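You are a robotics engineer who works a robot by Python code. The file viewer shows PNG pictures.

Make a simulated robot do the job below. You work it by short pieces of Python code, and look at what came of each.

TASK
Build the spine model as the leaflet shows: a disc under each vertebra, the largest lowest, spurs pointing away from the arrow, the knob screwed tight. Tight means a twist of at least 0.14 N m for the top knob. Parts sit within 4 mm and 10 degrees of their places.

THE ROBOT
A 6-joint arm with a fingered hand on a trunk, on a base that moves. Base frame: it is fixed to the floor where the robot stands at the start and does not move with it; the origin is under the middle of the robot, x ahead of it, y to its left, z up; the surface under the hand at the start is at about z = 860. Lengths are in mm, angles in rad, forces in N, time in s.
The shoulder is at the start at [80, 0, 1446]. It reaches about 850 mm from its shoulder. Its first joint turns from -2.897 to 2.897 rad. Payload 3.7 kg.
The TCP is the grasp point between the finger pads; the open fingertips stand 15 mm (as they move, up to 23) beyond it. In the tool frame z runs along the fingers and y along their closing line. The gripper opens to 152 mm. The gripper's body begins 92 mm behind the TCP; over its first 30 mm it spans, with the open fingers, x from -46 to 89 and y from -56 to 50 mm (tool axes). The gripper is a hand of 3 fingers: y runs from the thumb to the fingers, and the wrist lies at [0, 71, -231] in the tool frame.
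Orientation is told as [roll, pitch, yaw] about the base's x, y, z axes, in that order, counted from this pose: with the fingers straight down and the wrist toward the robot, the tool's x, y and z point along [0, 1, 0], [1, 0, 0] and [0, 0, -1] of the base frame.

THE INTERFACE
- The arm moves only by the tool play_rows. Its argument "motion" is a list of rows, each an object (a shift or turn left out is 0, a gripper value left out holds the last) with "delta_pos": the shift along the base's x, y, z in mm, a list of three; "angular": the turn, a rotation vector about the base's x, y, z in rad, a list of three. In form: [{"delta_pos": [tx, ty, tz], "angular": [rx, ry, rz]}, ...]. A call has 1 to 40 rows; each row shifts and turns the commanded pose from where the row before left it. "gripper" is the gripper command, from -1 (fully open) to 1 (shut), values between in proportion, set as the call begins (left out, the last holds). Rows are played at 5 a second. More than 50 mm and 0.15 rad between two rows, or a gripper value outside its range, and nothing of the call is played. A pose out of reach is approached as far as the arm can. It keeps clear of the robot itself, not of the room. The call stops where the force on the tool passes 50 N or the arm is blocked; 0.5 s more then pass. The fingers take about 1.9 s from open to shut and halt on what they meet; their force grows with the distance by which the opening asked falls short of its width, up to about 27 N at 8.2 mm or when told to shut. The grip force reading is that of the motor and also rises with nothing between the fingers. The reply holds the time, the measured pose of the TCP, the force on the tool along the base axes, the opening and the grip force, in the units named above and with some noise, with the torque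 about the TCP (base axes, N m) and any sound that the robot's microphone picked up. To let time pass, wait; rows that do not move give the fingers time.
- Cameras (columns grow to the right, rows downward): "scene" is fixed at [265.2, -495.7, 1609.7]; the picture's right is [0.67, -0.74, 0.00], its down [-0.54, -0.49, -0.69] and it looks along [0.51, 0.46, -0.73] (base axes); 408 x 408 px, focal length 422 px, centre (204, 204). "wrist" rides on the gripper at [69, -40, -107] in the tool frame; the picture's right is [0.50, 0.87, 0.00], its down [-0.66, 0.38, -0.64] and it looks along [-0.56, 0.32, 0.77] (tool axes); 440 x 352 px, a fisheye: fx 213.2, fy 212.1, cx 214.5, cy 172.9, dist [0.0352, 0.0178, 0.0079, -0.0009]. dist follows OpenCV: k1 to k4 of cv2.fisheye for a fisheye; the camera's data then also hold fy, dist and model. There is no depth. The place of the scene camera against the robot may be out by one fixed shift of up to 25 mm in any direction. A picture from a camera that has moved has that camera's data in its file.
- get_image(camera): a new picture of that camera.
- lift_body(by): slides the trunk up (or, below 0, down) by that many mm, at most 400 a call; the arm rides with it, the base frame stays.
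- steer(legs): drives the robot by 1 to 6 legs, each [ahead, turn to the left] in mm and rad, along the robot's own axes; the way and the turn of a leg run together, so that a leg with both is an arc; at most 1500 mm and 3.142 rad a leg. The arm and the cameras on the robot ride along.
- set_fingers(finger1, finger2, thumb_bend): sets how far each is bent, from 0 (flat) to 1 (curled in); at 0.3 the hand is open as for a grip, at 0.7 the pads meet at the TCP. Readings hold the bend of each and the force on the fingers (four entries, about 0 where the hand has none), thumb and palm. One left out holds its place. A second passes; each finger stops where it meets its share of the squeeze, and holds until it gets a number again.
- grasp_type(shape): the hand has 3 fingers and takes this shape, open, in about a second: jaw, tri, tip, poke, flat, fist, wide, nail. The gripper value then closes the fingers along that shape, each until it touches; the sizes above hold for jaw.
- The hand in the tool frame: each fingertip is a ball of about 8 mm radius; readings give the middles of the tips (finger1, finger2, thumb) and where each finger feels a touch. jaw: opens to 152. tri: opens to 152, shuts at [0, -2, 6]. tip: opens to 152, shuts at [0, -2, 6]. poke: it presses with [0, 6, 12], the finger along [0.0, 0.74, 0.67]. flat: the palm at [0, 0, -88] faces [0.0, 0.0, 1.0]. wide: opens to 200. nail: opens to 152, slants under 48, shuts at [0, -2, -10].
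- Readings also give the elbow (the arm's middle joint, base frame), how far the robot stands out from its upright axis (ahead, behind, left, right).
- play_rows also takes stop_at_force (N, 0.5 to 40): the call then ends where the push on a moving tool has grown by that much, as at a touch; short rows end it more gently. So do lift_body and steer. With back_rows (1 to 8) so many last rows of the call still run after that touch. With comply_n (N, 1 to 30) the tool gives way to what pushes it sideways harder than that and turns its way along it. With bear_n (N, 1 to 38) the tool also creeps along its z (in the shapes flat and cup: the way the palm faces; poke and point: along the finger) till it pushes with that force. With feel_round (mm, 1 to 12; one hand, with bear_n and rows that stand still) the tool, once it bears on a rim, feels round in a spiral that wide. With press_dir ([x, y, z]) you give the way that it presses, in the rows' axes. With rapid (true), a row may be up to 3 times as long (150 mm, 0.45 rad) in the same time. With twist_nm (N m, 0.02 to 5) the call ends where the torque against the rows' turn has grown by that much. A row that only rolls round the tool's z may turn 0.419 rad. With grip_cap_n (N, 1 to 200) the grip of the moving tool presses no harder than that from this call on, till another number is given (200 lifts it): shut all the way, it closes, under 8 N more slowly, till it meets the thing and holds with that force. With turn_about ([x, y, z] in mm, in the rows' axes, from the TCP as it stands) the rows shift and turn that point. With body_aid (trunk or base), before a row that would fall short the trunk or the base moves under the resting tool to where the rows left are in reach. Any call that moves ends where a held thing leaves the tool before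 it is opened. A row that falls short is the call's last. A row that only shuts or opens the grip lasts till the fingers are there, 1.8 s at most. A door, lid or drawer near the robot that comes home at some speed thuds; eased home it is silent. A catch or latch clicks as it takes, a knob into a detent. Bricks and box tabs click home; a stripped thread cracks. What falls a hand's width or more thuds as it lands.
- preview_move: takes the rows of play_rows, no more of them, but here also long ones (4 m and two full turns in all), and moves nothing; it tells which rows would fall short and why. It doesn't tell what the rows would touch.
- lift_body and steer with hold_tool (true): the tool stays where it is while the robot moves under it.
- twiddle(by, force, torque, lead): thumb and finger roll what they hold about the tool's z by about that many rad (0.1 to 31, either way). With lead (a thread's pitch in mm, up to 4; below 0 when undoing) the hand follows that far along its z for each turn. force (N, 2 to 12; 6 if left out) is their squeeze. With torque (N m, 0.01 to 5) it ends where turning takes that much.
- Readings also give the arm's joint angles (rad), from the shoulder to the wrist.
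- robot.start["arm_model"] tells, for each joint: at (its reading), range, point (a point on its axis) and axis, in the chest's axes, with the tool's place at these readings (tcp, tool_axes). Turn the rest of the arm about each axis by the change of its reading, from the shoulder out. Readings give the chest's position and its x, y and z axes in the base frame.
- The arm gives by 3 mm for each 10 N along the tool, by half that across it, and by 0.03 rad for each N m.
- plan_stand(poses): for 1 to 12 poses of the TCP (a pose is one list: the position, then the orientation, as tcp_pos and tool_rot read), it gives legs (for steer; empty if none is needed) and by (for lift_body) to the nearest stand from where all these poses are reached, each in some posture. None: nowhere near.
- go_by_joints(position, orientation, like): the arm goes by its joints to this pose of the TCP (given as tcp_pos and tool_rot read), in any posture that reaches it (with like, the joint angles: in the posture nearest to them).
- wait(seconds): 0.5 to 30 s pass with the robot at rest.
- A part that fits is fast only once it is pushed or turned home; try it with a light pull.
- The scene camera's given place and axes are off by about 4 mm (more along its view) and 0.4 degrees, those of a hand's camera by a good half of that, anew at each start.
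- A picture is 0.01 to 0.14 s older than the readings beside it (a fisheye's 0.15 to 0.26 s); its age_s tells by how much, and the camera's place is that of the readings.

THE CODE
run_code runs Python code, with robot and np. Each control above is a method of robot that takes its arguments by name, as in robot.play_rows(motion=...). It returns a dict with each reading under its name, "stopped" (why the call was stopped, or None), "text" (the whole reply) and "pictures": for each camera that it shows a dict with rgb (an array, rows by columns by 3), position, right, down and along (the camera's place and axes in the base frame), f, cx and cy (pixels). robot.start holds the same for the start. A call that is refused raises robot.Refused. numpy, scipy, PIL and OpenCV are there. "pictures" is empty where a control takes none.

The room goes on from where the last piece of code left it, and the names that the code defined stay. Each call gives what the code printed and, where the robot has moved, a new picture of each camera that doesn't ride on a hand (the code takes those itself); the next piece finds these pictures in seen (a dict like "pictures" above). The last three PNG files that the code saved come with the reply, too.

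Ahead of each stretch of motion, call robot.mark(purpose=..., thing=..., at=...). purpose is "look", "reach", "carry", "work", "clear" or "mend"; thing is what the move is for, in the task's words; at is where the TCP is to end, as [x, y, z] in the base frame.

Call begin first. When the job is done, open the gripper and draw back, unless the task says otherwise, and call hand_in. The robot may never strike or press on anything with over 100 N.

Request:
begin()

```text
The code runs in /workdir/runs/start0.
t: 0.0
tcp_pos: [535.8, -49.3, 922.2]
tool_rot: [-0.001, 0.001, 0.0]
wrist_force: [-0.7, 0.1, 0.3]
ft_torque: [-0.01, 0.0, 0.0]
grip_width: 151.8
gripper_force: 0.1
shape: jaw
bend: [0.3, 0.3, 0.3]
finger forces: [0.0, 0.0, 0.0, 0.0, 0.0, 0.1]
fingertips: [[73.2, 42.6, 6.3], [-72.8, 41.8, 5.7], [0.0, -84.2, 5.2]]
joint angles: [0.093, 0.874, 0.0, 0.442, -0.065, -2.011, -0.098]
elbow: [361.5, -26.1, 1255.7]
trunk travel left (down, up): [-806.0, 34.0]
robot x, y, heading: [-1.5, -1.0, 0.003]
stands out: [660.0, 268.0, 304.0, 304.0]
chest position: [0.4, -0.2, 1446.2]
chest axes: [[1.0, 0.0, 0.0], [0.0, 1.0, 0.0], [0.0, 0.0, 1.0]]
at 0 s; pictures: scene
```

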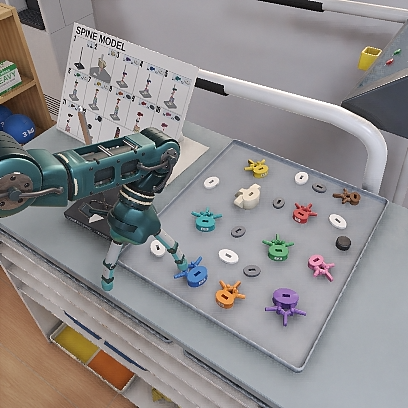

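```python
from PIL import Image
import json
print(robot.start.keys())
print({k:v for k,v in robot.start.items() if k not in ('pictures','text')})
s=robot.get_image(camera='scene'); w=robot.get_image(camera='wrist')
for r in (s,w):
    for k,p in r['pictures'].items():
        print(k,{a:b for a,b in p.items() if a!='rgb'})
Image.fromarray(s['pictures']['scene']['rgb']).resize((1224,1224),Image.LANCZOS).save('s.png')
Image.fromarray(w['pictures']['wrist']['rgb']).resize((1320,1056),Image.LANCZOS).save('w.png')
```

```text
dict_keys(['stopped', 'text', 't', 'tcp_pos', 'tool_rot', 'wrist_force', 'ft_torque', 'grip_width', 'gripper_force', 'shape', 'bend', 'finger forces', 'fingertips', 'joint angles', 'elbow', 'trunk travel left (down, up)', 'robot x, y, heading', 'stands out', 'chest position', 'chest axes', 'pictures', 'arm_model'])
{'stopped': None, 't': 0.0, 'tcp_pos': [535.8, -49.3, 922.2], 'tool_rot': [-0.001, 0.001, 0.0], 'wrist_force': [-0.7, 0.1, 0.3], 'ft_torque': [-0.01, 0.0, 0.0], 'grip_width': 151.8, 'gripper_force': 0.1, 'shape': 'jaw', 'bend': [0.3, 0.3, 0.3], 'finger forces': [0.0, 0.0, 0.0, 0.0, 0.0, 0.1], 'fingertips': [[73.2, 42.6, 6.3], [-72.8, 41.8, 5.7], [0.0, -84.2, 5.2]], 'joint angles': [0.093, 0.874, 0.0, 0.442, -0.065, -2.011, -0.098], 'elbow': [361.5, -26.1, 1255.7], 'trunk travel left (down, up)': [-806.0, 34.0], 'robot x, y, heading': [-1.5, -1.0, 0.003], 'stands out': [660.0, 268.0, 304.0, 304.0], 'chest position': [0.4, -0.2, 1446.2], 'chest axes': [[1.0, 0.0, 0.0], [0.0, 1.0, 0.0], [0.0, 0.0, 1.0]], 'arm_model': {'at': [0.0918, 0.87371, 0.0, 0.44104, -0.0651, -2.0101, -0.09809], 'range': [[-2.86234, 2.86234], [-1.15192, 2.16421], [0.0, 0.0], [0.03491, 2.56563], [-2.86234, 2.86234], [-2.00713, 0.95993], [-3.00197, 3.00197]], 'point': [[79.9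, 0.0, 98.3], [79.9, 0.0, 0.1], [158.1, -7.2, -65.7], [363.0, -26.0, -192.1], [434.8, -32.6, -247.3], [606.2, -48.4, -292.3], [561.2, -48.4, -345.9]], 'axis': [[0.0, 0.0, -1.0], [-0.0916, -0.9958, 0.0], [0.0, 0.0, 0.0], [-0.0916, -0.9958, 0.0], [0.9633, -0.0886, -0.2532], [-0.075, -0.9952, 0.063], [-0.6428, 0.0, -0.7661]], 'slides': [False, False, False, False, False, False, False], 'tcp': [535.5, -48.4, -522.9], 'tool_axes': [[0.0, 1.0, 0.0], [1.0, 0.0, 0.0], [0.0, 0.0, -1.0]]}}
scene {'position': array([ 265.2, -495.7, 1609.7]), 'right': array([ 0.6686, -0.7436,  0.    ]), 'down': array([-0.54  , -0.4855, -0.6876]), 'along': array([ 0.5113,  0.4597, -0.7261]), 'f': 422.1, 'cx': 204.0, 'cy': 204.0, 'age_s': 0.1}
wrist {'position': array([ 493.4,   22.3, 1030.7]), 'right': array([8.669e-01, 4.984e-01, 8.000e-04]), 'down': array([ 0.3808, -0.6634,  0.6441]), 'along': array([ 0.3217, -0.5581, -0.7649]), 'f': 213.2, 'cx': 214.5, 'cy': 172.9, 'fy': 212.1, 'dist': array([ 0.0352,  0.0178,  0.0079, -0.0009]), 'model': 'fisheye', 'age_s': 0.224}
at 0 s; pictures: s.png, w.png
```

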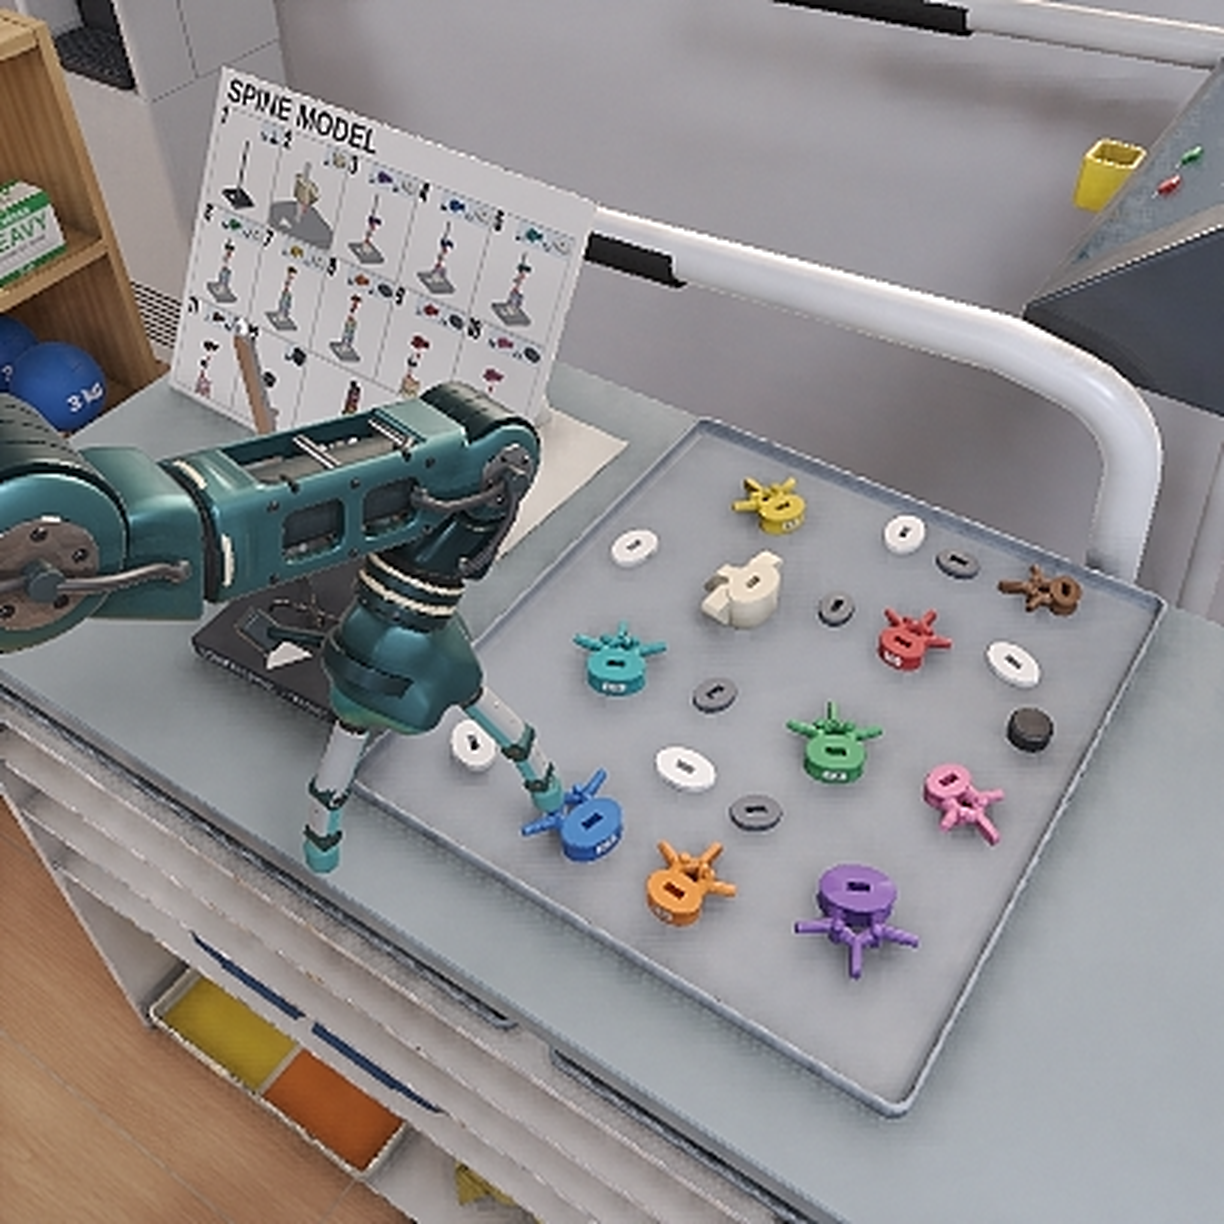

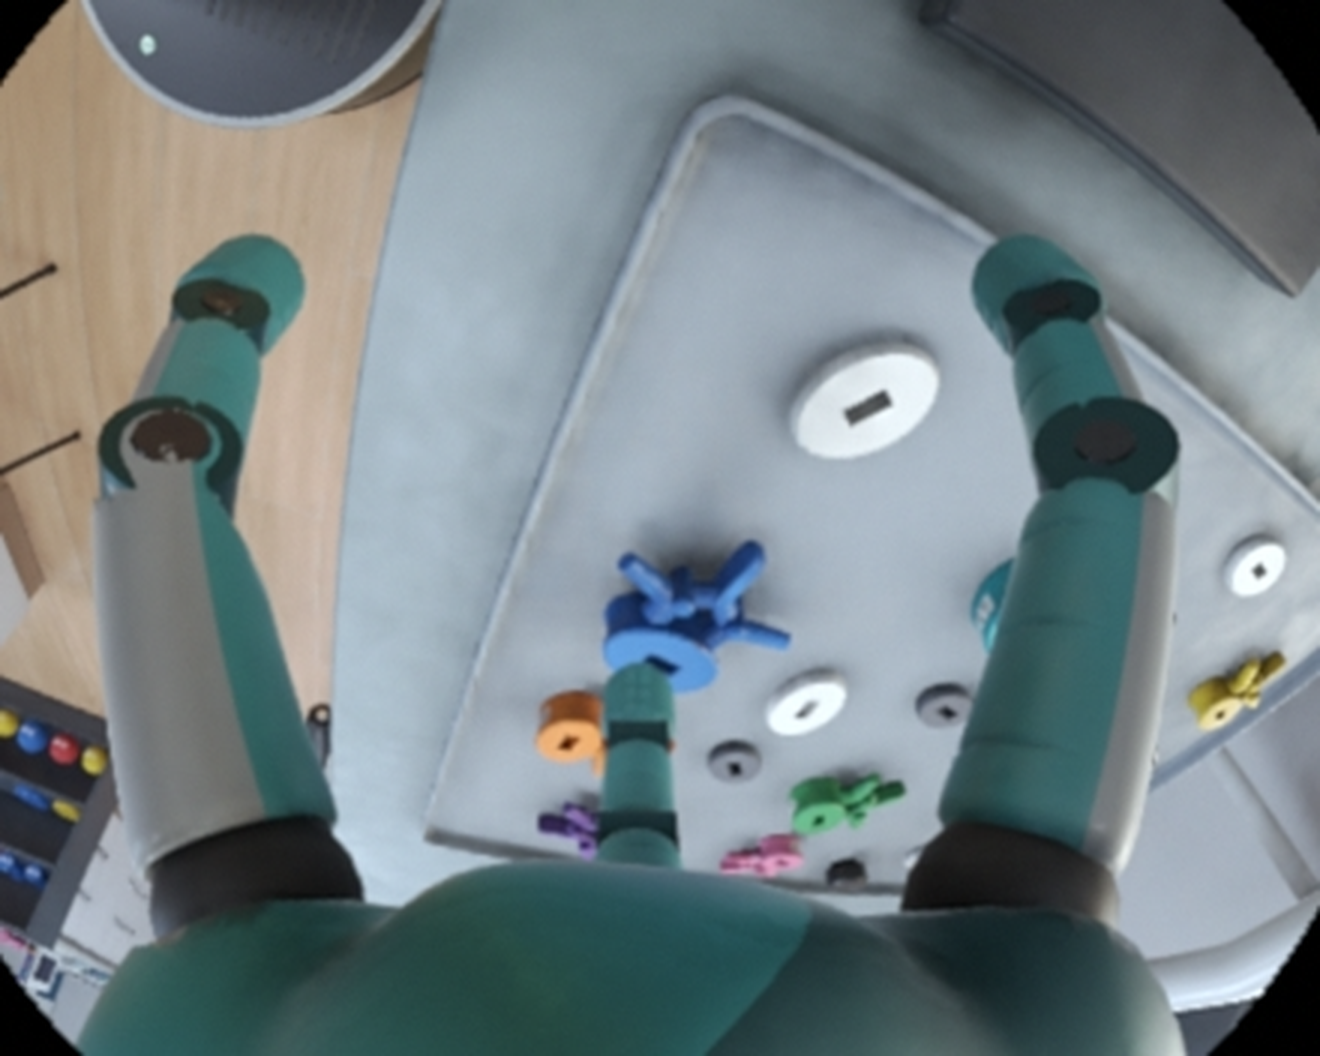

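```python
import cv2
from scipy.spatial.transform import Rotation as Rot
def grab(cam,n=6):
    ps=[robot.get_image(camera=cam)['pictures'][cam] for _ in range(n)]
    p=dict(ps[-1]); p['rgb']=np.mean([q['rgb'].astype(np.float32) for q in ps],0)
    for k in ('position','right','down','along'): p[k]=np.mean([q[k] for q in ps],0)
    return p
def crop(p,box,sc,name):
    a=np.clip(p['rgb'],0,255).astype(np.uint8)
    im=Image.fromarray(a).crop(box); im=im.resize((int(im.width*sc),int(im.height*sc)),Image.BICUBIC); im.save(name)
S0=grab('scene',16); W0=grab('wrist',8)
crop(S0,(50,15,210,175),8,'a.png')
crop(S0,(140,130,400,380),5,'b.png')
def ray(p,u,v):
    if p.get('model')=='fisheye':
        x=(u-p['cx'])/p['f']; y=(v-p['cy'])/p['fy']; td=np.hypot(x,y); k=p['dist']; t=td
        for _ in range(12):
            t2=t*t; fn=t*(1+k[0]*t2+k[1]*t2**2+k[2]*t2**3+k[3]*t2**4)-td
            t-=fn/(1+3*k[0]*t2+5*k[1]*t2**2+7*k[2]*t2**3+9*k[3]*t2**4)
        s=np.sin(t)/max(td,1e-9); d=np.array([x*s,y*s,np.cos(t)])
    else:
        d=np.array([(u-p['cx'])/p['f'],(v-p['cy'])/p['f'],1.]); d/=np.linalg.norm(d)
    return d[0]*p['right']+d[1]*p['down']+d[2]*p['along']
def onz(p,u,v,z):
    d=ray(p,u,v); return p['position']+d*(z-p['position'][2])/d[2]
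def proj(p,X):
    X=np.asarray(X,float); d=X-p['position']; x=d@p['right']; y=d@p['down']; z=d@p['along']
    if p.get('model')=='fisheye':
        r=np.hypot(x,y); t=np.arctan2(r,z); k=p['dist']; t2=t*t
        td=t*(1+k[0]*t2+k[1]*t2**2+k[2]*t2**3+k[3]*t2**4); s=td/np.maximum(r,1e-9)
        return np.stack([p['cx']+p['f']*x*s,p['cy']+p['fy']*y*s],-1)
    return np.stack([p['cx']+p['f']*x/z,p['cy']+p['f']*y/z],-1)
for n,(u,v) in dict(sac=(755,582),purple=(857,887),blue=(592,822),teal=(617,663),green=(836,750),yellow=(782,506),orange=(675,888),red=(901,642),brown=(1062,592),pink=(948,779),knob=(1030,722),w1=(473,744),w2=(686,767),w3=(634,547),w4=(904,533),w5=(1013,663),g1=(715,693),g2=(756,810),g3=(836,607),g4=(958,562),basec=(195,645),arrow=(290,653),tray1=(703,423),tray2=(1163,602),tray3=(900,1110),tray4=(355,778)).items():
    print(n,onz(S0,u/3,v/3,872).round(0))
```

```text
sac [888. -93. 872.]
purple [ 706. -318.  872.]
blue [ 626. -152.  872.]
teal [747. -68. 872.]
green [ 791. -242.  872.]
yellow [978. -54. 872.]
orange [ 625. -229.  872.]
red [ 912. -219.  872.]
brown [1046. -286.  872.]
pink [ 823. -317.  872.]
knob [ 908. -334.  872.]
w1 [618. -42. 872.]
w2 [ 706. -171.  872.]
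w3 [853.   8. 872.]
w4 [1020. -152.  872.]
w5 [ 952. -295.  872.]
g1 [ 774. -143.  872.]
g2 [ 710. -231.  872.]
g3 [ 909. -159.  872.]
g4 [1020. -205.  872.]
basec [540. 190. 872.]
arrow [584. 128. 872.]
tray1 [1022.   71.  872.]
tray2 [1091. -352.  872.]
tray3 [ 599. -422.  872.]
tray4 [541.  -1. 872.]
at 0 s; pictures: a.png, b.png
```

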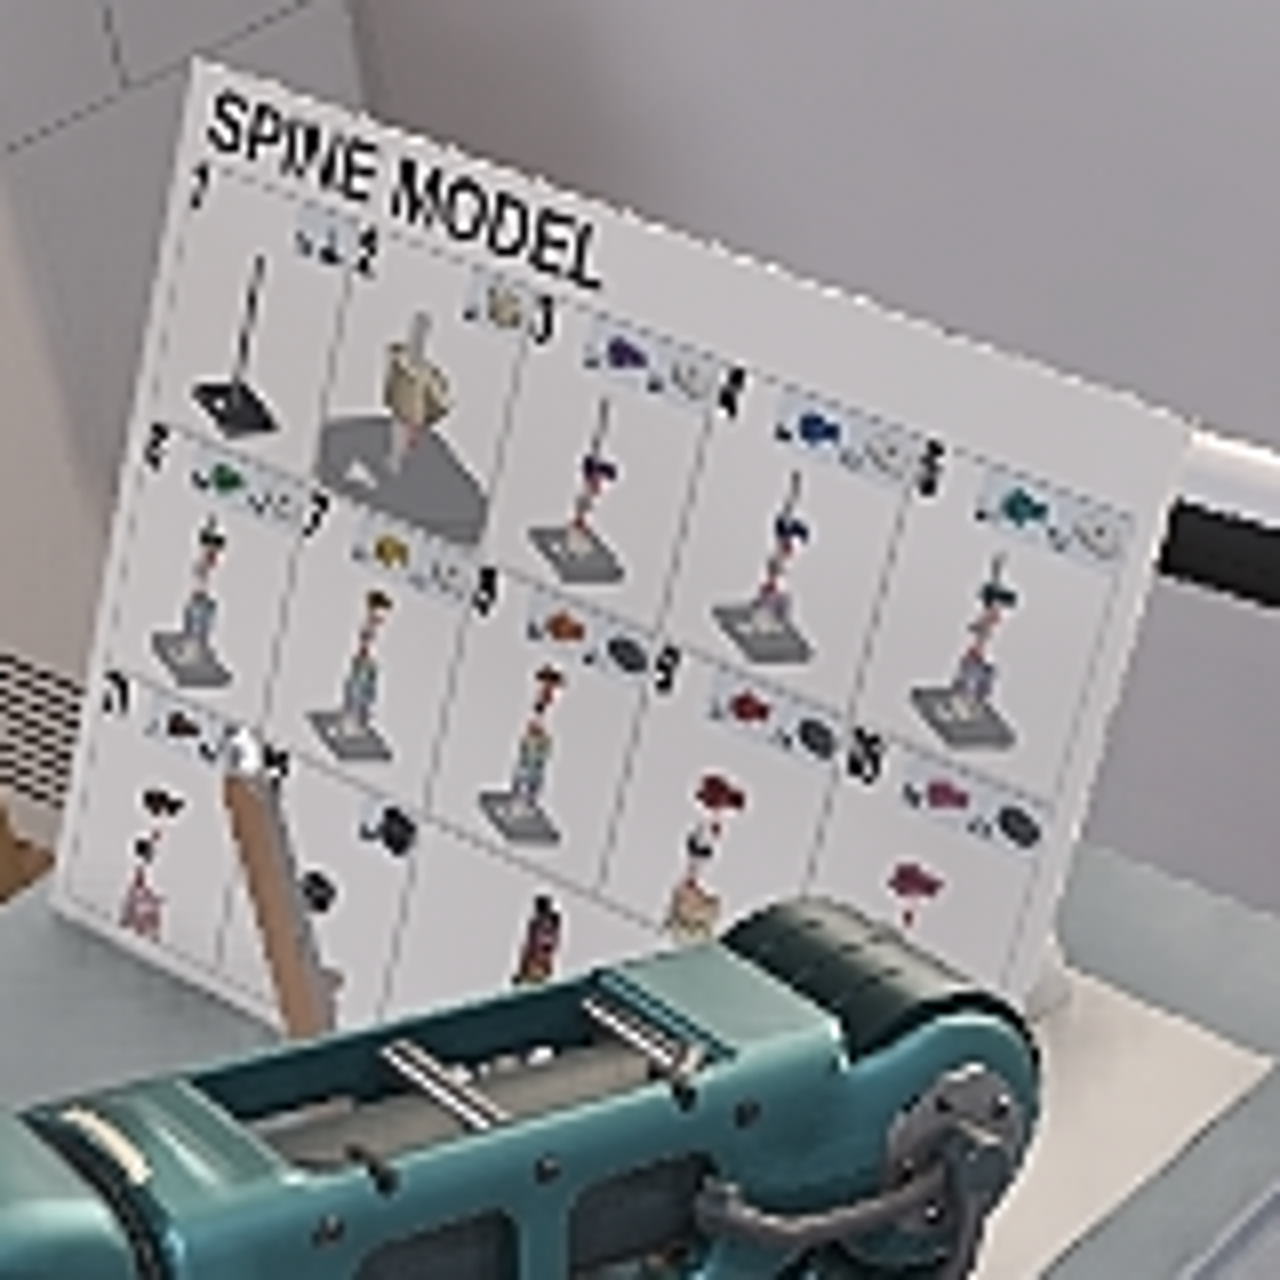

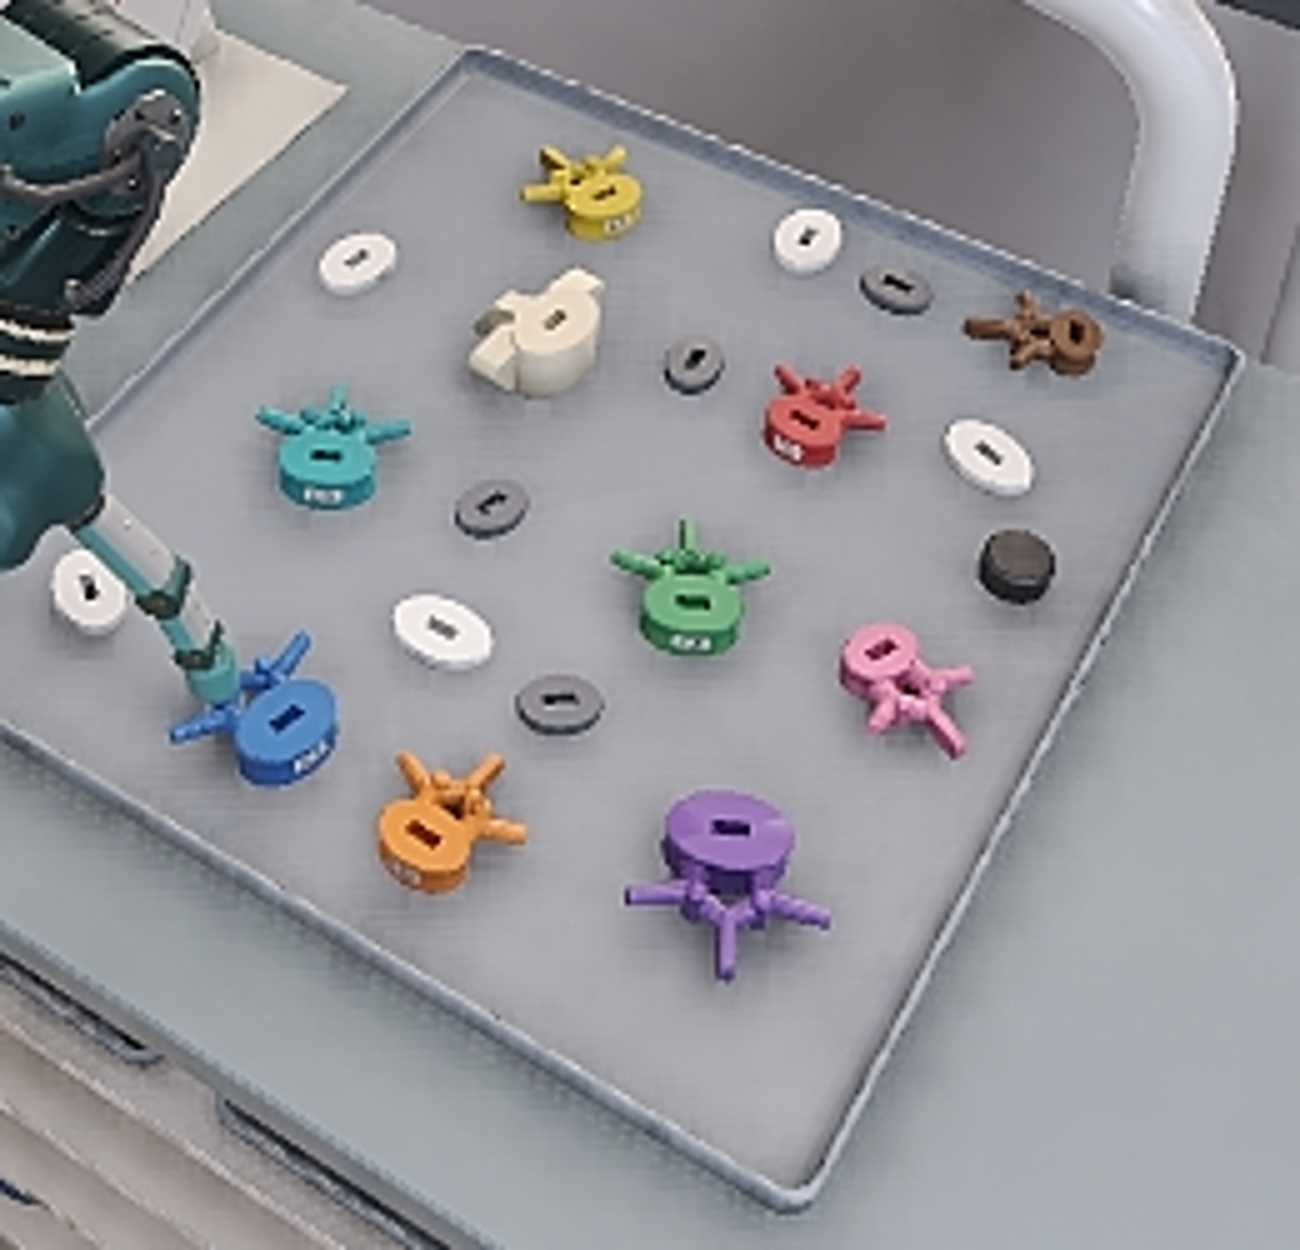

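```python
AM=robot.start['arm_model']
AT=np.array(AM['at']); PT=np.array(AM['point']); AX=np.array(AM['axis']); RG=np.array(AM['range'])
R0=np.array([[0,1,0],[1,0,0],[0,0,-1.]]).T
def rpy2R(r): return Rot.from_euler('xyz',r).as_matrix()@R0
def R2rpy(R): return Rot.from_matrix(R@R0.T).as_euler('xyz')
ACT=[0,1,3,4,5,6]
def fk(q,pts=False):
    R=np.eye(3); t=np.zeros(3); P=[]
    for i in ACT:
        P.append(R@PT[i]+t)
        a=AX[i]/np.linalg.norm(AX[i]); Ri=Rot.from_rotvec(a*(q[i]-AT[i])).as_matrix()
        t=R@(PT[i]-Ri@PT[i])+t; R=R@Ri
    p=R@np.array(AM['tcp'])+t; RR=R@np.array(AM['tool_axes']).T
    return (p,RR,P) if pts else (p,RR)
def topview(p,z,x0,x1,y0,y1,sc):
    xs=np.arange(x1,x0,-1/sc); ys=np.arange(y1,y0,-1/sc)
    Y,X=np.meshgrid(ys,xs); P=np.stack([X,Y,np.full_like(X,z)],-1)
    uv=proj(p,P).astype(np.float32)
    return np.clip(cv2.remap(p['rgb'].astype(np.float32),uv[...,0],uv[...,1],cv2.INTER_CUBIC),0,255).astype(np.uint8)
def gridimg(a,x1,y1,sc,step=50):
    a=a.copy()
    for x in np.arange(np.floor(x1/step)*step,x1-a.shape[0]/sc,-step):
        r=int((x1-x)*sc); cv2.line(a,(0,r),(12,r),(255,0,0),1); cv2.putText(a,'%d'%x,(14,r+4),0,0.4,(255,0,0),1)
    for y in np.arange(np.floor(y1/step)*step,y1-a.shape[1]/sc,-step):
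        c=int((y1-y)*sc); cv2.line(a,(c,0),(c,12),(255,0,0),1); cv2.putText(a,'%d'%y,(c-12,24),0,0.4,(255,0,0),1)
    return a
Image.fromarray(gridimg(topview(S0,866,400,1150,-480,400,1.5),1150,400,1.5)).save('a.png')
Image.fromarray(gridimg(topview(W0,866,400,900,-300,200,2.4),900,200,2.4)).save('b.png')
def tri(obs):
    A=np.zeros((3,3)); b=np.zeros(3)
    for p,u,v in obs:
        d=ray(p,u,v); M=np.eye(3)-np.outer(d,d); A+=M; b+=M@p['position']
    X=np.linalg.solve(A,b); return X,[np.round(proj(p,X)-[u,v],2) for p,u,v in obs]
print('w1',tri([(S0,140+89/5-.5,130+589/5-.5),(W0,868/3-.5,408/3-.5)]))
print('w2',tri([(S0,140+443/5-.5,130+628/5-.5),(W0,808/3-.5,709/3-.5)]))
print('w3',tri([(S0,140+356/5-.5,130+259/5-.5),(W0,1259/3-.5,571/3-.5)]))
print('g2',tri([(S0,140+560/5-.5,130+698/5-.5),(W0,735/3-.5,768/3-.5)]))
print('orange',tri([(S0,140+425/5-.5,130+834/5-.5),(W0,568/3-.5,743/3-.5)]))
```

```text
w1 (array([620.39371851, -29.77873823, 849.03012784]), [array([-1.82,  3.46]), array([7.07, 4.52])])
w2 (array([ 704.23681627, -168.64790383,  862.3112039 ]), [array([-0.94,  3.2 ]), array([4.07, 2.49])])
w3 (array([871.29480025,  26.52479249, 853.92588126]), [array([-0.2, -0.8]), array([-1.28, -0.21])])
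g2 (array([ 704.84734709, -230.80076528,  866.67881369]), [array([-1.31,  3.92]), array([4.29, 2.82])])
orange (array([ 608.04220183, -233.54377191,  878.20158581]), [array([-3.  ,  4.97]), array([6.22, 4.57])])
at 0 s; pictures: a.png, b.png
```

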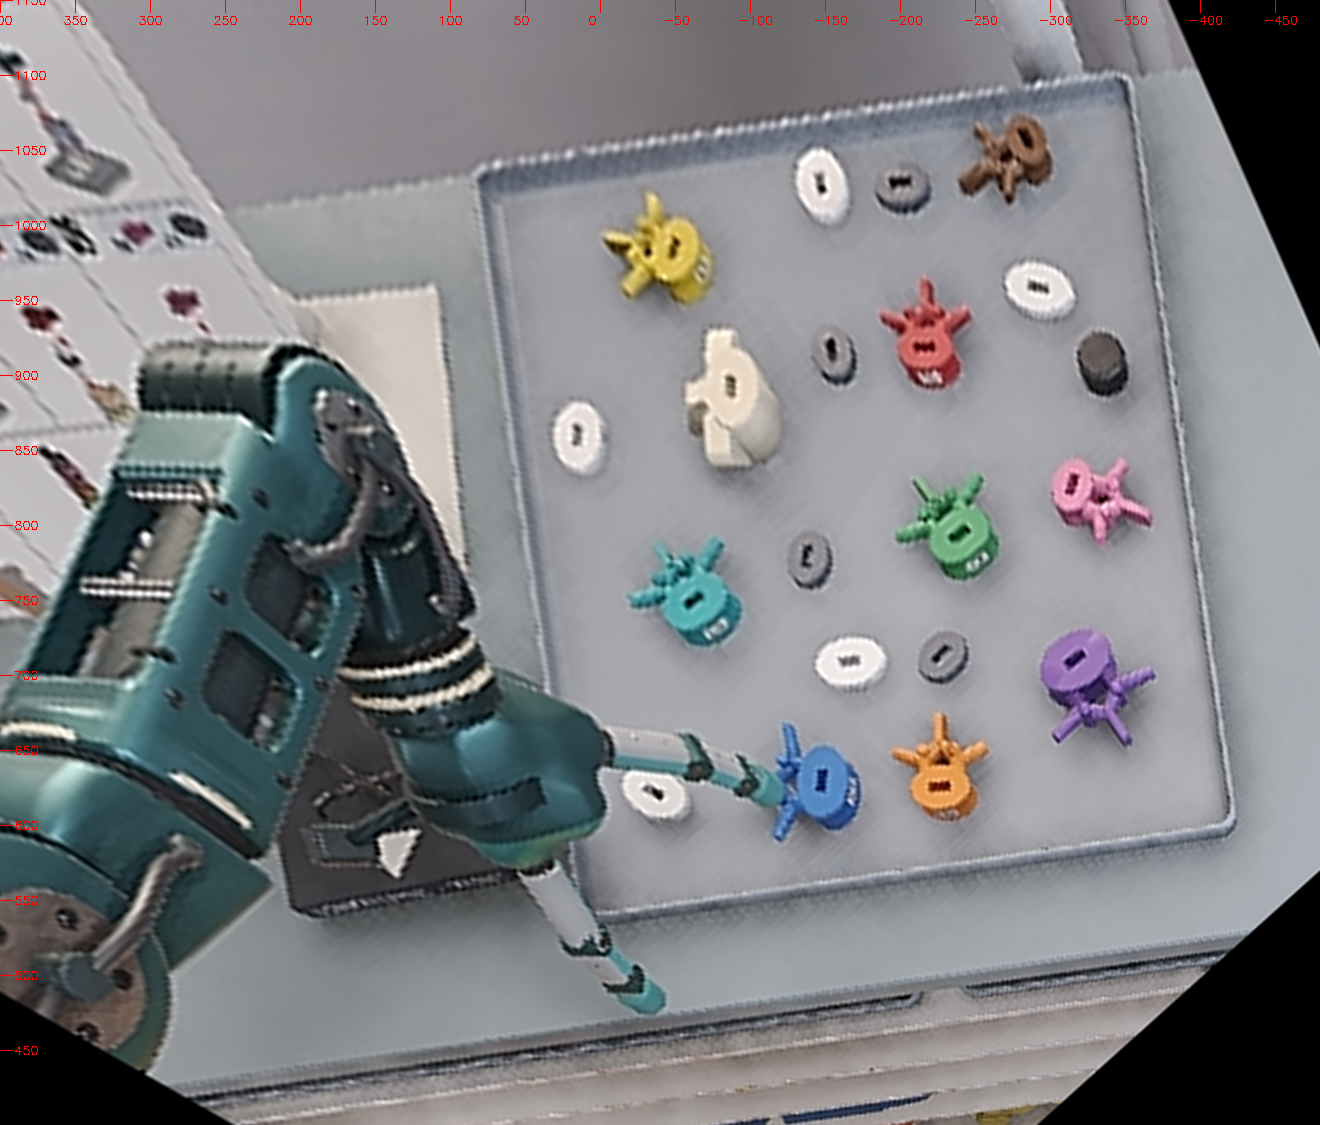

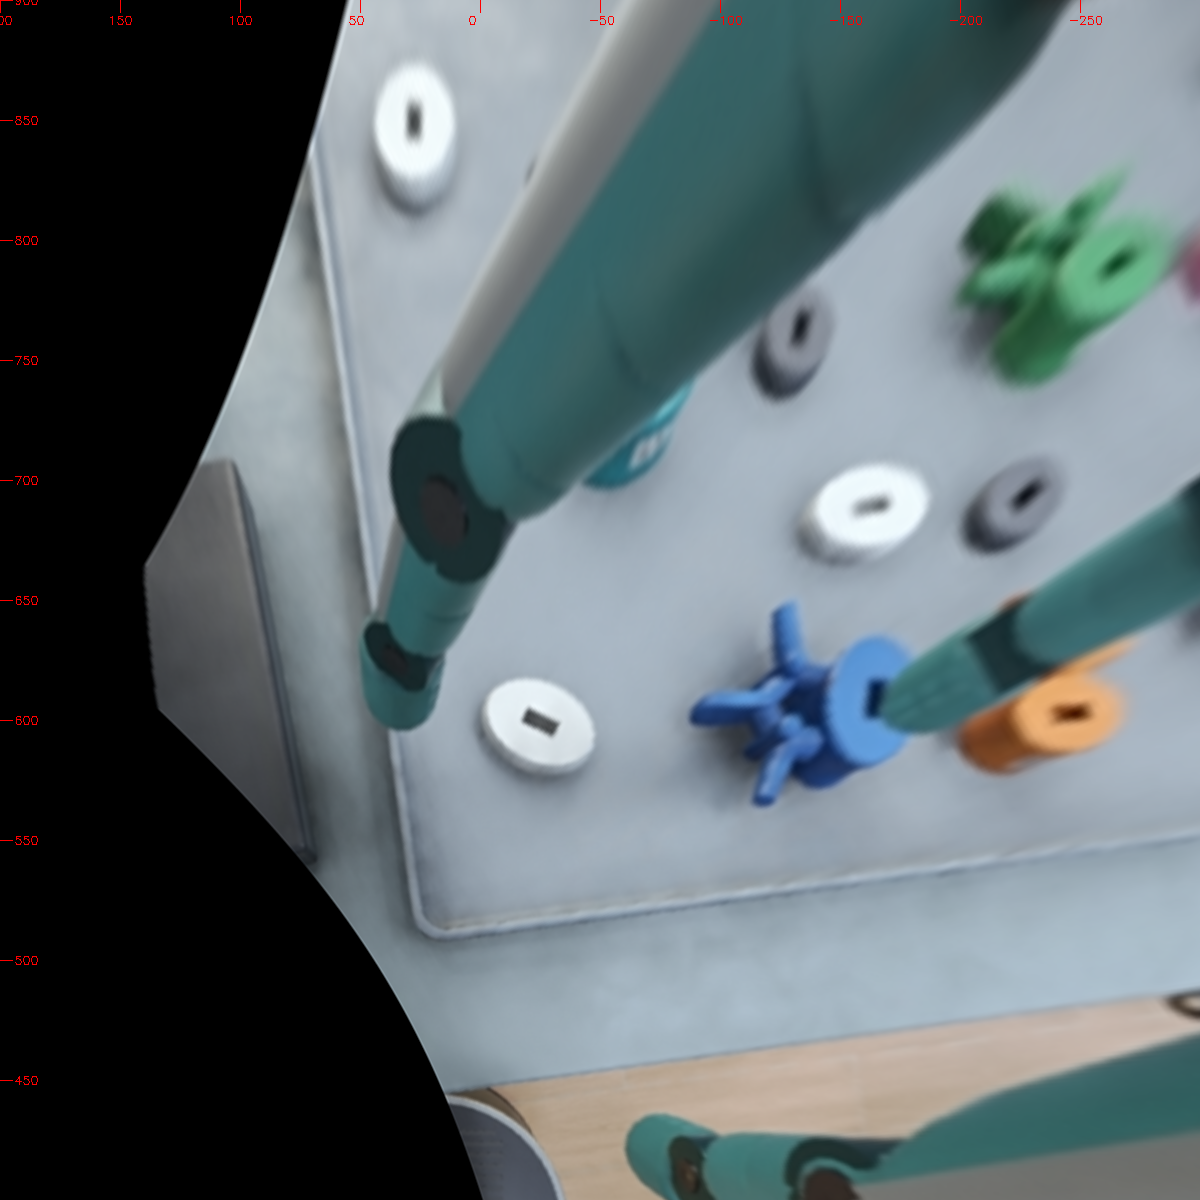

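```python
def ps(poses):
    try:
        r=robot.plan_stand(poses=poses); return r['text']
    except robot.Refused as e: return 'REF '+str(e)
for name,xy in dict(brown=(1030,-280),w4=(1010,-145),yellow=(965,-50),w5=(945,-285),sac=(870,-90),purple=(700,-315)).items():
    for yaw in (3.0,2.0,-2.0):
        print(name,yaw,ps([[xy[0],xy[1],875,0,0,yaw]]))
print(ps([[620,140,1150,0,0,3.0]]))
```

```text
brown 3.0 legs: None
by: None
brown 2.0 legs: None
by: None
brown -2.0 legs: None
by: None
w4 3.0 legs: None
by: None
w4 2.0 legs: None
by: None
w4 -2.0 legs: None
by: None
yellow 3.0 legs: None
by: None
yellow 2.0 legs: None
by: None
yellow -2.0 legs: None
by: None
w5 3.0 legs: None
by: None
w5 2.0 legs: None
by: None
w5 -2.0 legs: None
by: None
sac 3.0 legs: [[0.0, -0.464], [167.7, 0.0], [0.0, 0.464]]
by: -300.0
sac 2.0 legs: None
by: None
sac -2.0 legs: None
by: None
purple 3.0 legs: [[0.0, -0.464], [167.7, 0.0], [0.0, 0.464]]
by: -200.0
purple 2.0 legs: [[0.0, -0.785], [212.1, 0.0], [0.0, 0.785]]
by: -200.0
purple -2.0 legs: [[0.0, -0.983], [270.4, 0.0], [0.0, 0.983]]
by: -200.0
legs: [[75.0, 0.0]]
by: 0.0
at 0 s; pictures: scene
```

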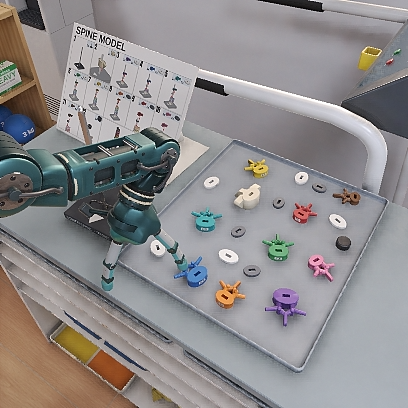

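```python
from scipy.optimize import least_squares
crop(S0,(90,240,200,300),12,'a.png')
crop(S0,(225,175,275,220),22,'b.png')
# base circle
pts=[(88,5),(110,55),(150,95),(200,118),(255,126),(310,117),(360,92),(405,50),(436,5)]
def f(x): return [np.hypot(*onz(W0,u/3-.5,v/3-.5,x[0])[:2])-x[1] for u,v in pts]
r=least_squares(f,[300,260]); print('base',r.x,r.fun.round(1))
for z in (858,860):
    print([onz(W0,u/3-.5,v/3-.5,z).round(0) for u,v in [(441,15),(400,180),(365,350),(342,520),(331,700)]])
for (u,v) in [(150,1025),(365,1178)]:
    print([ (z,onz(S0,u/3,v/3,z).round(0)) for z in (0,100,200,300)])
print('rod top',[ (z,onz(S0,80,106.5,z).round(0)) for z in (1100,1130,1150,1170)])
print(proj(S0,[451.6,-49.3,917]),proj(S0,[577.6,-122,916.5]))
rs=[robot.get_image(camera='wrist') for _ in range(20)]
print(rs[0].keys())
for k in ('tcp_pos','tool_rot','wrist_force','joint angles'):
    if k in rs[0]: a=np.array([r[k] for r in rs]); print(k,a.mean(0).round(4),a.std(0).round(4))
a=np.array([r['pictures']['wrist']['position'] for r in rs]); print(a.mean(0),a.std(0))
a=np.array([r['pictures']['wrist']['along'] for r in rs]); print(a.mean(0),a.std(0))
```

```text
base [251.23155377 255.22022993] [-1.6  4.1  1.3 -3.5 -3.1 -0.5  1.3  0.9  1.1]
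[array([443.,  11., 858.]), array([450., -33., 858.]), array([457., -87., 858.]), array([ 467., -161.,  858.]), array([ 484., -295.,  858.])]
[array([444.,  11., 860.]), array([450., -32., 860.]), array([457., -86., 860.]), array([ 467., -159.,  860.]), array([ 484., -291.,  860.])]
[(0, array([420., 474.,   0.])), (100, array([410., 414., 100.])), (200, array([401., 354., 200.])), (300, array([391., 293., 300.]))]
[(0, array([483., 108.,   0.])), (100, array([469.,  71., 100.])), (200, array([456.,  33., 200.])), (300, array([442.,  -4., 300.]))]
rod top [(1100, array([ 660.,  214., 1100.])), (1130, array([ 637.,  173., 1130.])), (1150, array([ 621.,  145., 1150.])), (1170, array([ 606.,  117., 1170.]))]
[ 95.0894555  287.48497874] [169.10730796 267.96676193]
dict_keys(['stopped', 'text', 'taken', 'pictures'])
[ 493.4   22.3 1030.7] [1.70530257e-13 7.10542736e-15 2.27373675e-13]
[ 0.3217 -0.5581 -0.7649] [5.55111512e-17 2.22044605e-16 3.33066907e-16]
at 0 s; pictures: a.png, b.png
```

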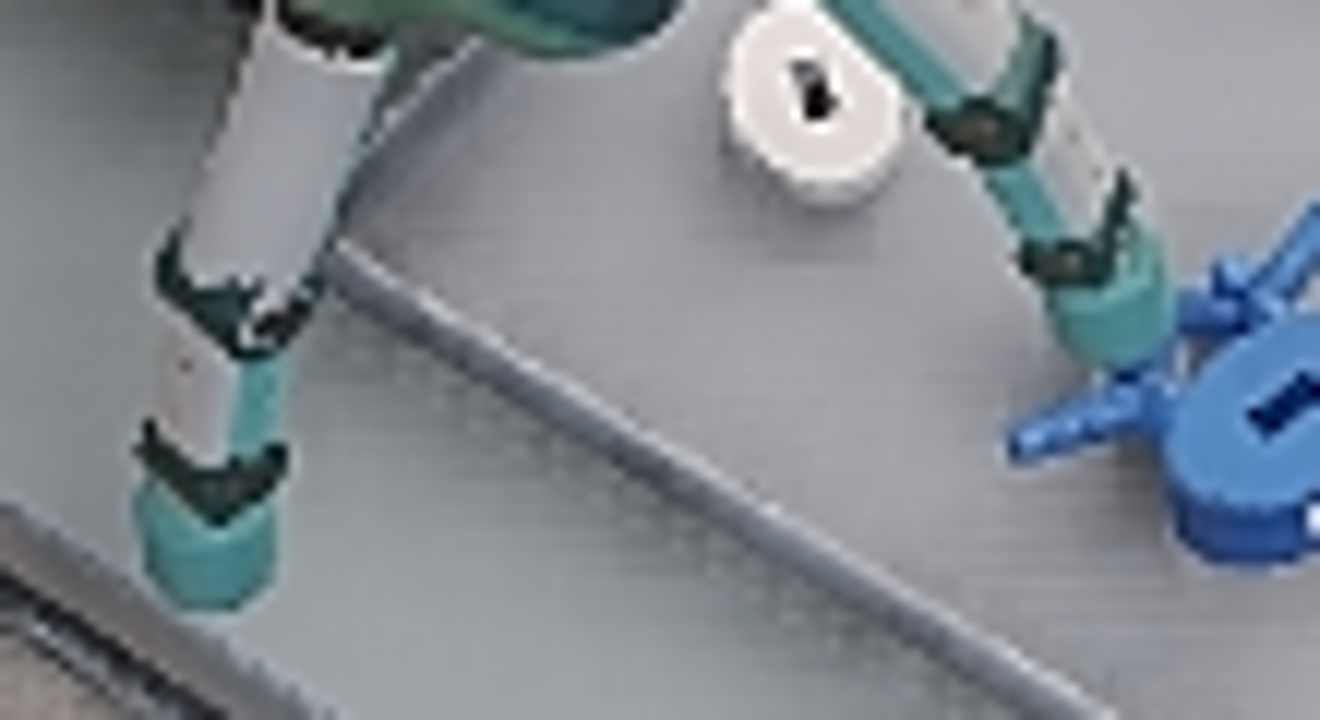

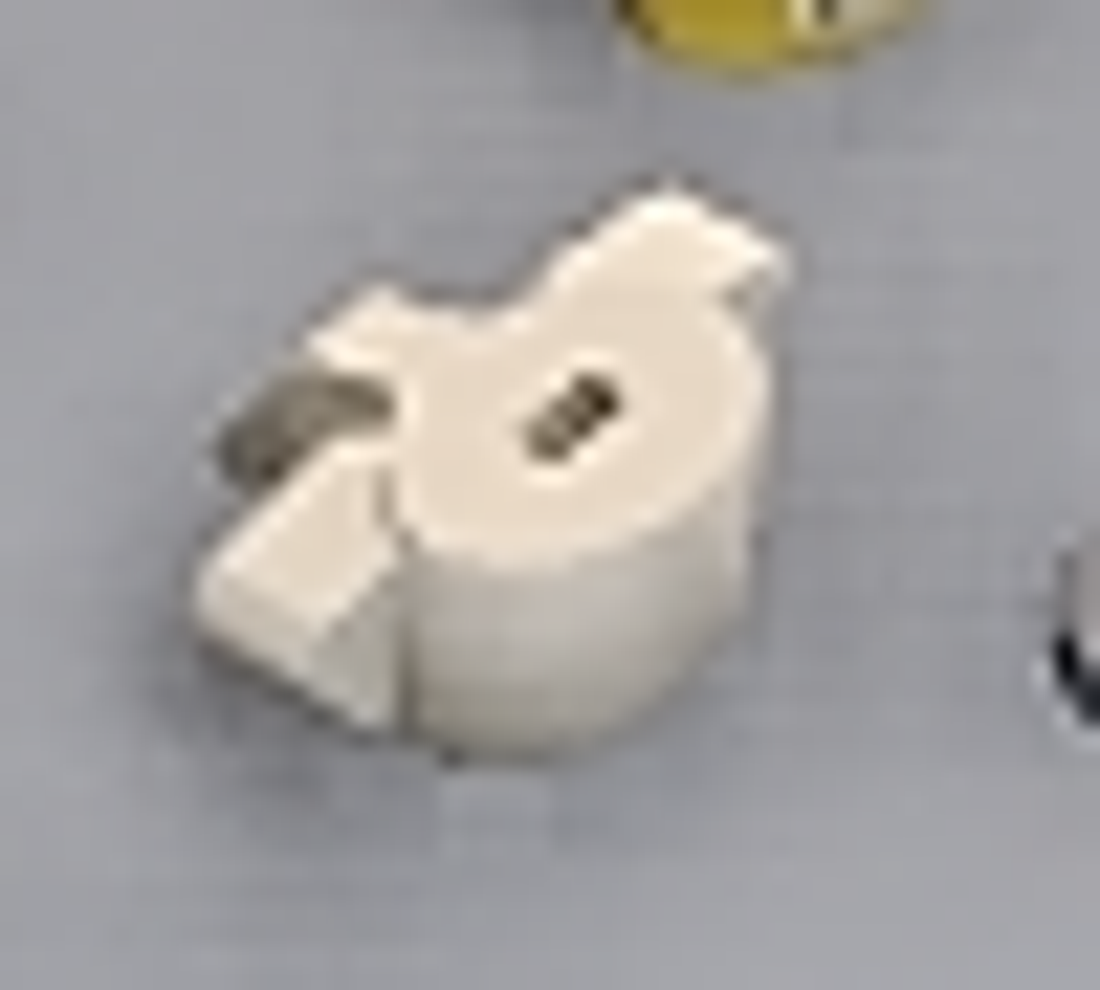

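```python
def sp(x,y): return (140+x/5-.5,130+y/5-.5)
def wp(x,y): return (x/3-.5,y/3-.5)
SPX=dict(w1=sp(89,589),w2=sp(443,628),w3=sp(356,259),w4=sp(807,237),w5=sp(988,455),g1=sp(491,503),g2=sp(560,698),g3=sp(694,358),g4=sp(897,285),
 sac=sp(555,319),purple=sp(730,828),blue=sp(286,720),teal=sp(327,456),green=sp(693,600),yellow=sp(603,194),orange=sp(424,834),red=sp(803,420),pink=sp(880,650),brown=sp(1076,334),knob=sp(1016,555))
WPX=dict(w1=wp(868,408),w2=wp(808,709),w3=wp(1259,571),g2=wp(735,768),g1=wp(948,711),orange=wp(568,743),green=wp(819,820),yellow=wp(1219,713))
def shifted(p,s,rv=None):
    q=dict(p); q['position']=p['position']+s
    if rv is not None:
        M=Rot.from_rotvec(rv).as_matrix()
        for k in ('right','down','along'): q[k]=M@p[k]
    return q
def f(x):
    S=shifted(S0,x[:3],x[3:6]); W=shifted(W0,x[6:9],x[9:12]); res=[]
    for k in WPX:
        X,e=tri([(S,*SPX[k]),(W,*WPX[k])]); res+=list((proj(S,X)-SPX[k])/.3)+list((proj(W,X)-WPX[k])/.4)
        if k[0]=='w': res.append((X[2]-x[12])/.5)
    res+=list((proj(S,[451.6,-49.3,917])-[107,285.2])/.6)+list((proj(S,[577.6,-122,916.5])-[182,265.3])/.6)
    return res+list(x[:3]/20)+list(x[3:6]/.006)+list(x[6:9]/2)+list(x[9:12]/.004)
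r=least_squares(f,np.r_[np.zeros(12),866]); print(r.x.round(4),r.cost)
SCAL=r.x[:6].copy(); S=shifted(S0,SCAL[:3],SCAL[3:]); W=shifted(W0,r.x[6:9],r.x[9:12])
for k in WPX: print(k,tri([(S,*SPX[k]),(W,*WPX[k])])[0].round(1))
zt=r.x[12]
H=dict(sac=28,purple=14,blue=14,teal=14,green=14,yellow=14,orange=12,red=12,pink=8,brown=8,knob=12)
PARTS={k:onz(S,*SPX[k],zt+H.get(k,0)) for k in SPX}
n=np.array([.991,.13,0])
for k,v in PARTS.items(): print(k,v.round(1),round(v@n))
Image.fromarray(gridimg(topview(S,zt+14,560,1080,-380,60,2.8),1080,60,2.8)).save('a.png')
```

```text
[-1.960150e+01  1.160000e+01 -7.918500e+00  9.200000e-03  9.000000e-04
 -3.800000e-03  3.860400e+00 -3.346800e+00 -1.237600e+00 -2.800000e-03
  9.000000e-04  4.000000e-03  8.733087e+02] 9.992054044758591
w1 [598.  -26.  872.9]
w2 [ 683.5 -155.3  873.6]
w3 [832.9  24.6 873.4]
g2 [ 686.6 -215.4  874.8]
g1 [ 752.1 -126.8  873.4]
orange [ 594.9 -218.1  884.6]
green [ 757.5 -231.3  885.9]
yellow [945.  -45.7 882.6]
w1 [597.8 -26.3 873.3] 589
w2 [ 683.5 -155.2  873.3] 657
w3 [832.6  24.3 873.3] 828
w4 [ 996.  -137.1  873.3] 969
w5 [ 925.1 -280.1  873.3] 880
g1 [ 751.8 -127.   873.3] 729
g2 [ 687.8 -214.7  873.3] 654
g3 [ 887.4 -143.3  873.3] 861
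g4 [ 995.5 -189.8  873.3] 962
sac [840.8 -92.7 901.3] 821
purple [ 674.4 -306.2  887.3] 629
blue [ 597.4 -143.3  887.3] 573
teal [714.9 -61.  887.3] 701
green [ 756.6 -231.7  887.3] 720
yellow [940.7 -48.2 887.3] 926
orange [ 594.7 -218.3  885.3] 561
red [ 877.1 -209.2  885.3] 842
pink [ 790.9 -303.3  881.3] 744
brown [1014.3 -275.   881.3] 969
knob [ 870.5 -321.6  885.3] 821
at 0 s; pictures: a.png
```

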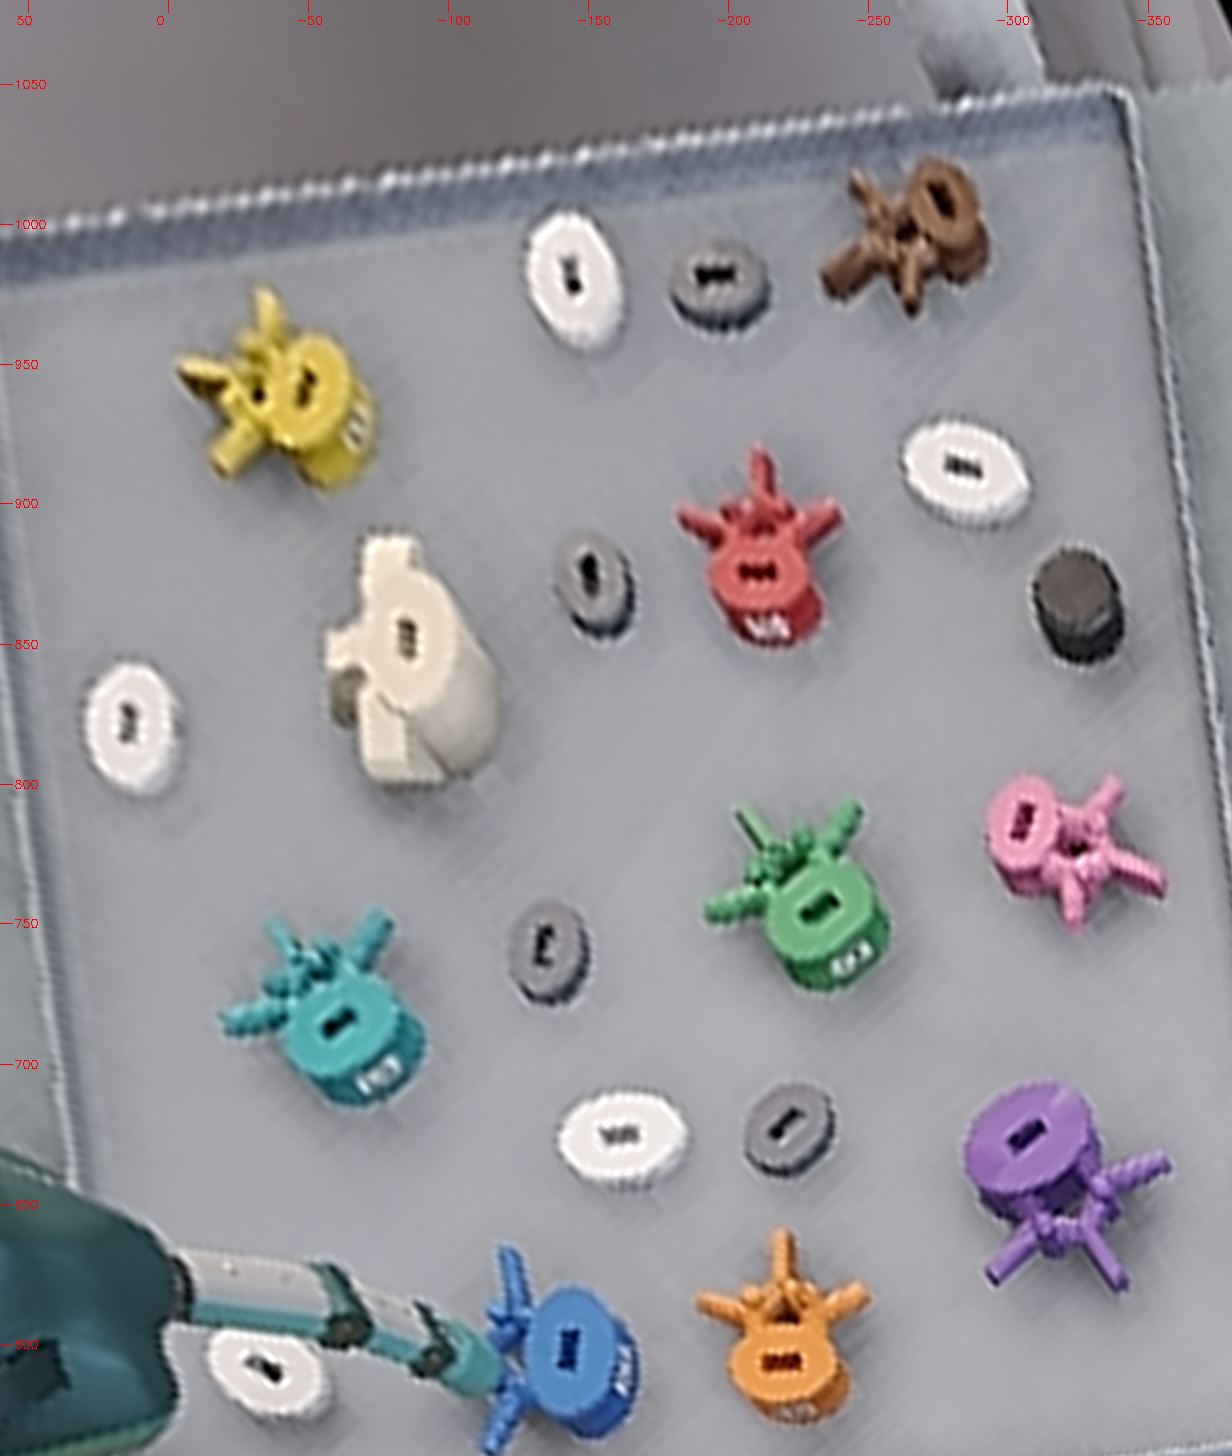

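```python
def fk_all(q):
    R=np.eye(3); t=np.zeros(3); P=[]; A=[]
    for i in ACT:
        a=AX[i]/np.linalg.norm(AX[i]); P.append(R@PT[i]+t); A.append(R@a)
        Ri=Rot.from_rotvec(a*(q[i]-AT[i])).as_matrix()
        t=R@(PT[i]-Ri@PT[i])+t; R=R@Ri
    return R@np.array(AM['tcp'])+t, R@np.array(AM['tool_axes']).T, np.array(P), np.array(A)
pz,Rz,Pz,Az=fk_all(np.zeros(7)); print(pz.round(1),Rz.round(3),Pz.round(1),Az.round(3),sep='\n')
SH=Pz[1]; EL=Pz[2]; WR=Pz[4]; WT=Rz.T@(WR-pz); print(WT)
L1=np.linalg.norm(EL-SH); L2=np.linalg.norm(WR-EL); print(L1,L2)
```

```text
[ 174.1    0.  -825. ]
[[-0.     0.766  0.643]
 [ 1.     0.     0.   ]
 [ 0.     0.643 -0.766]]
[[ 7.990e+01  0.000e+00  9.830e+01]
 [ 7.990e+01  0.000e+00  1.000e-01]
 [ 1.150e+02  0.000e+00 -3.413e+02]
 [ 7.990e+01  0.000e+00 -4.250e+02]
 [ 8.000e+01  0.000e+00 -6.029e+02]
 [ 8.000e+01  0.000e+00 -6.729e+02]]
[[ 0.  0. -1.]
 [ 0. -1.  0.]
 [ 0. -1. -0.]
 [ 0.  0. -1.]
 [ 0. -1.  0.]
 [ 0.  0. -1.]]
[ 1.99968629e-03  7.06999248e+01 -2.30600063e+02]
343.1653391588375 263.98524343732817
at 0 s; pictures: none, as the robot has not moved
```

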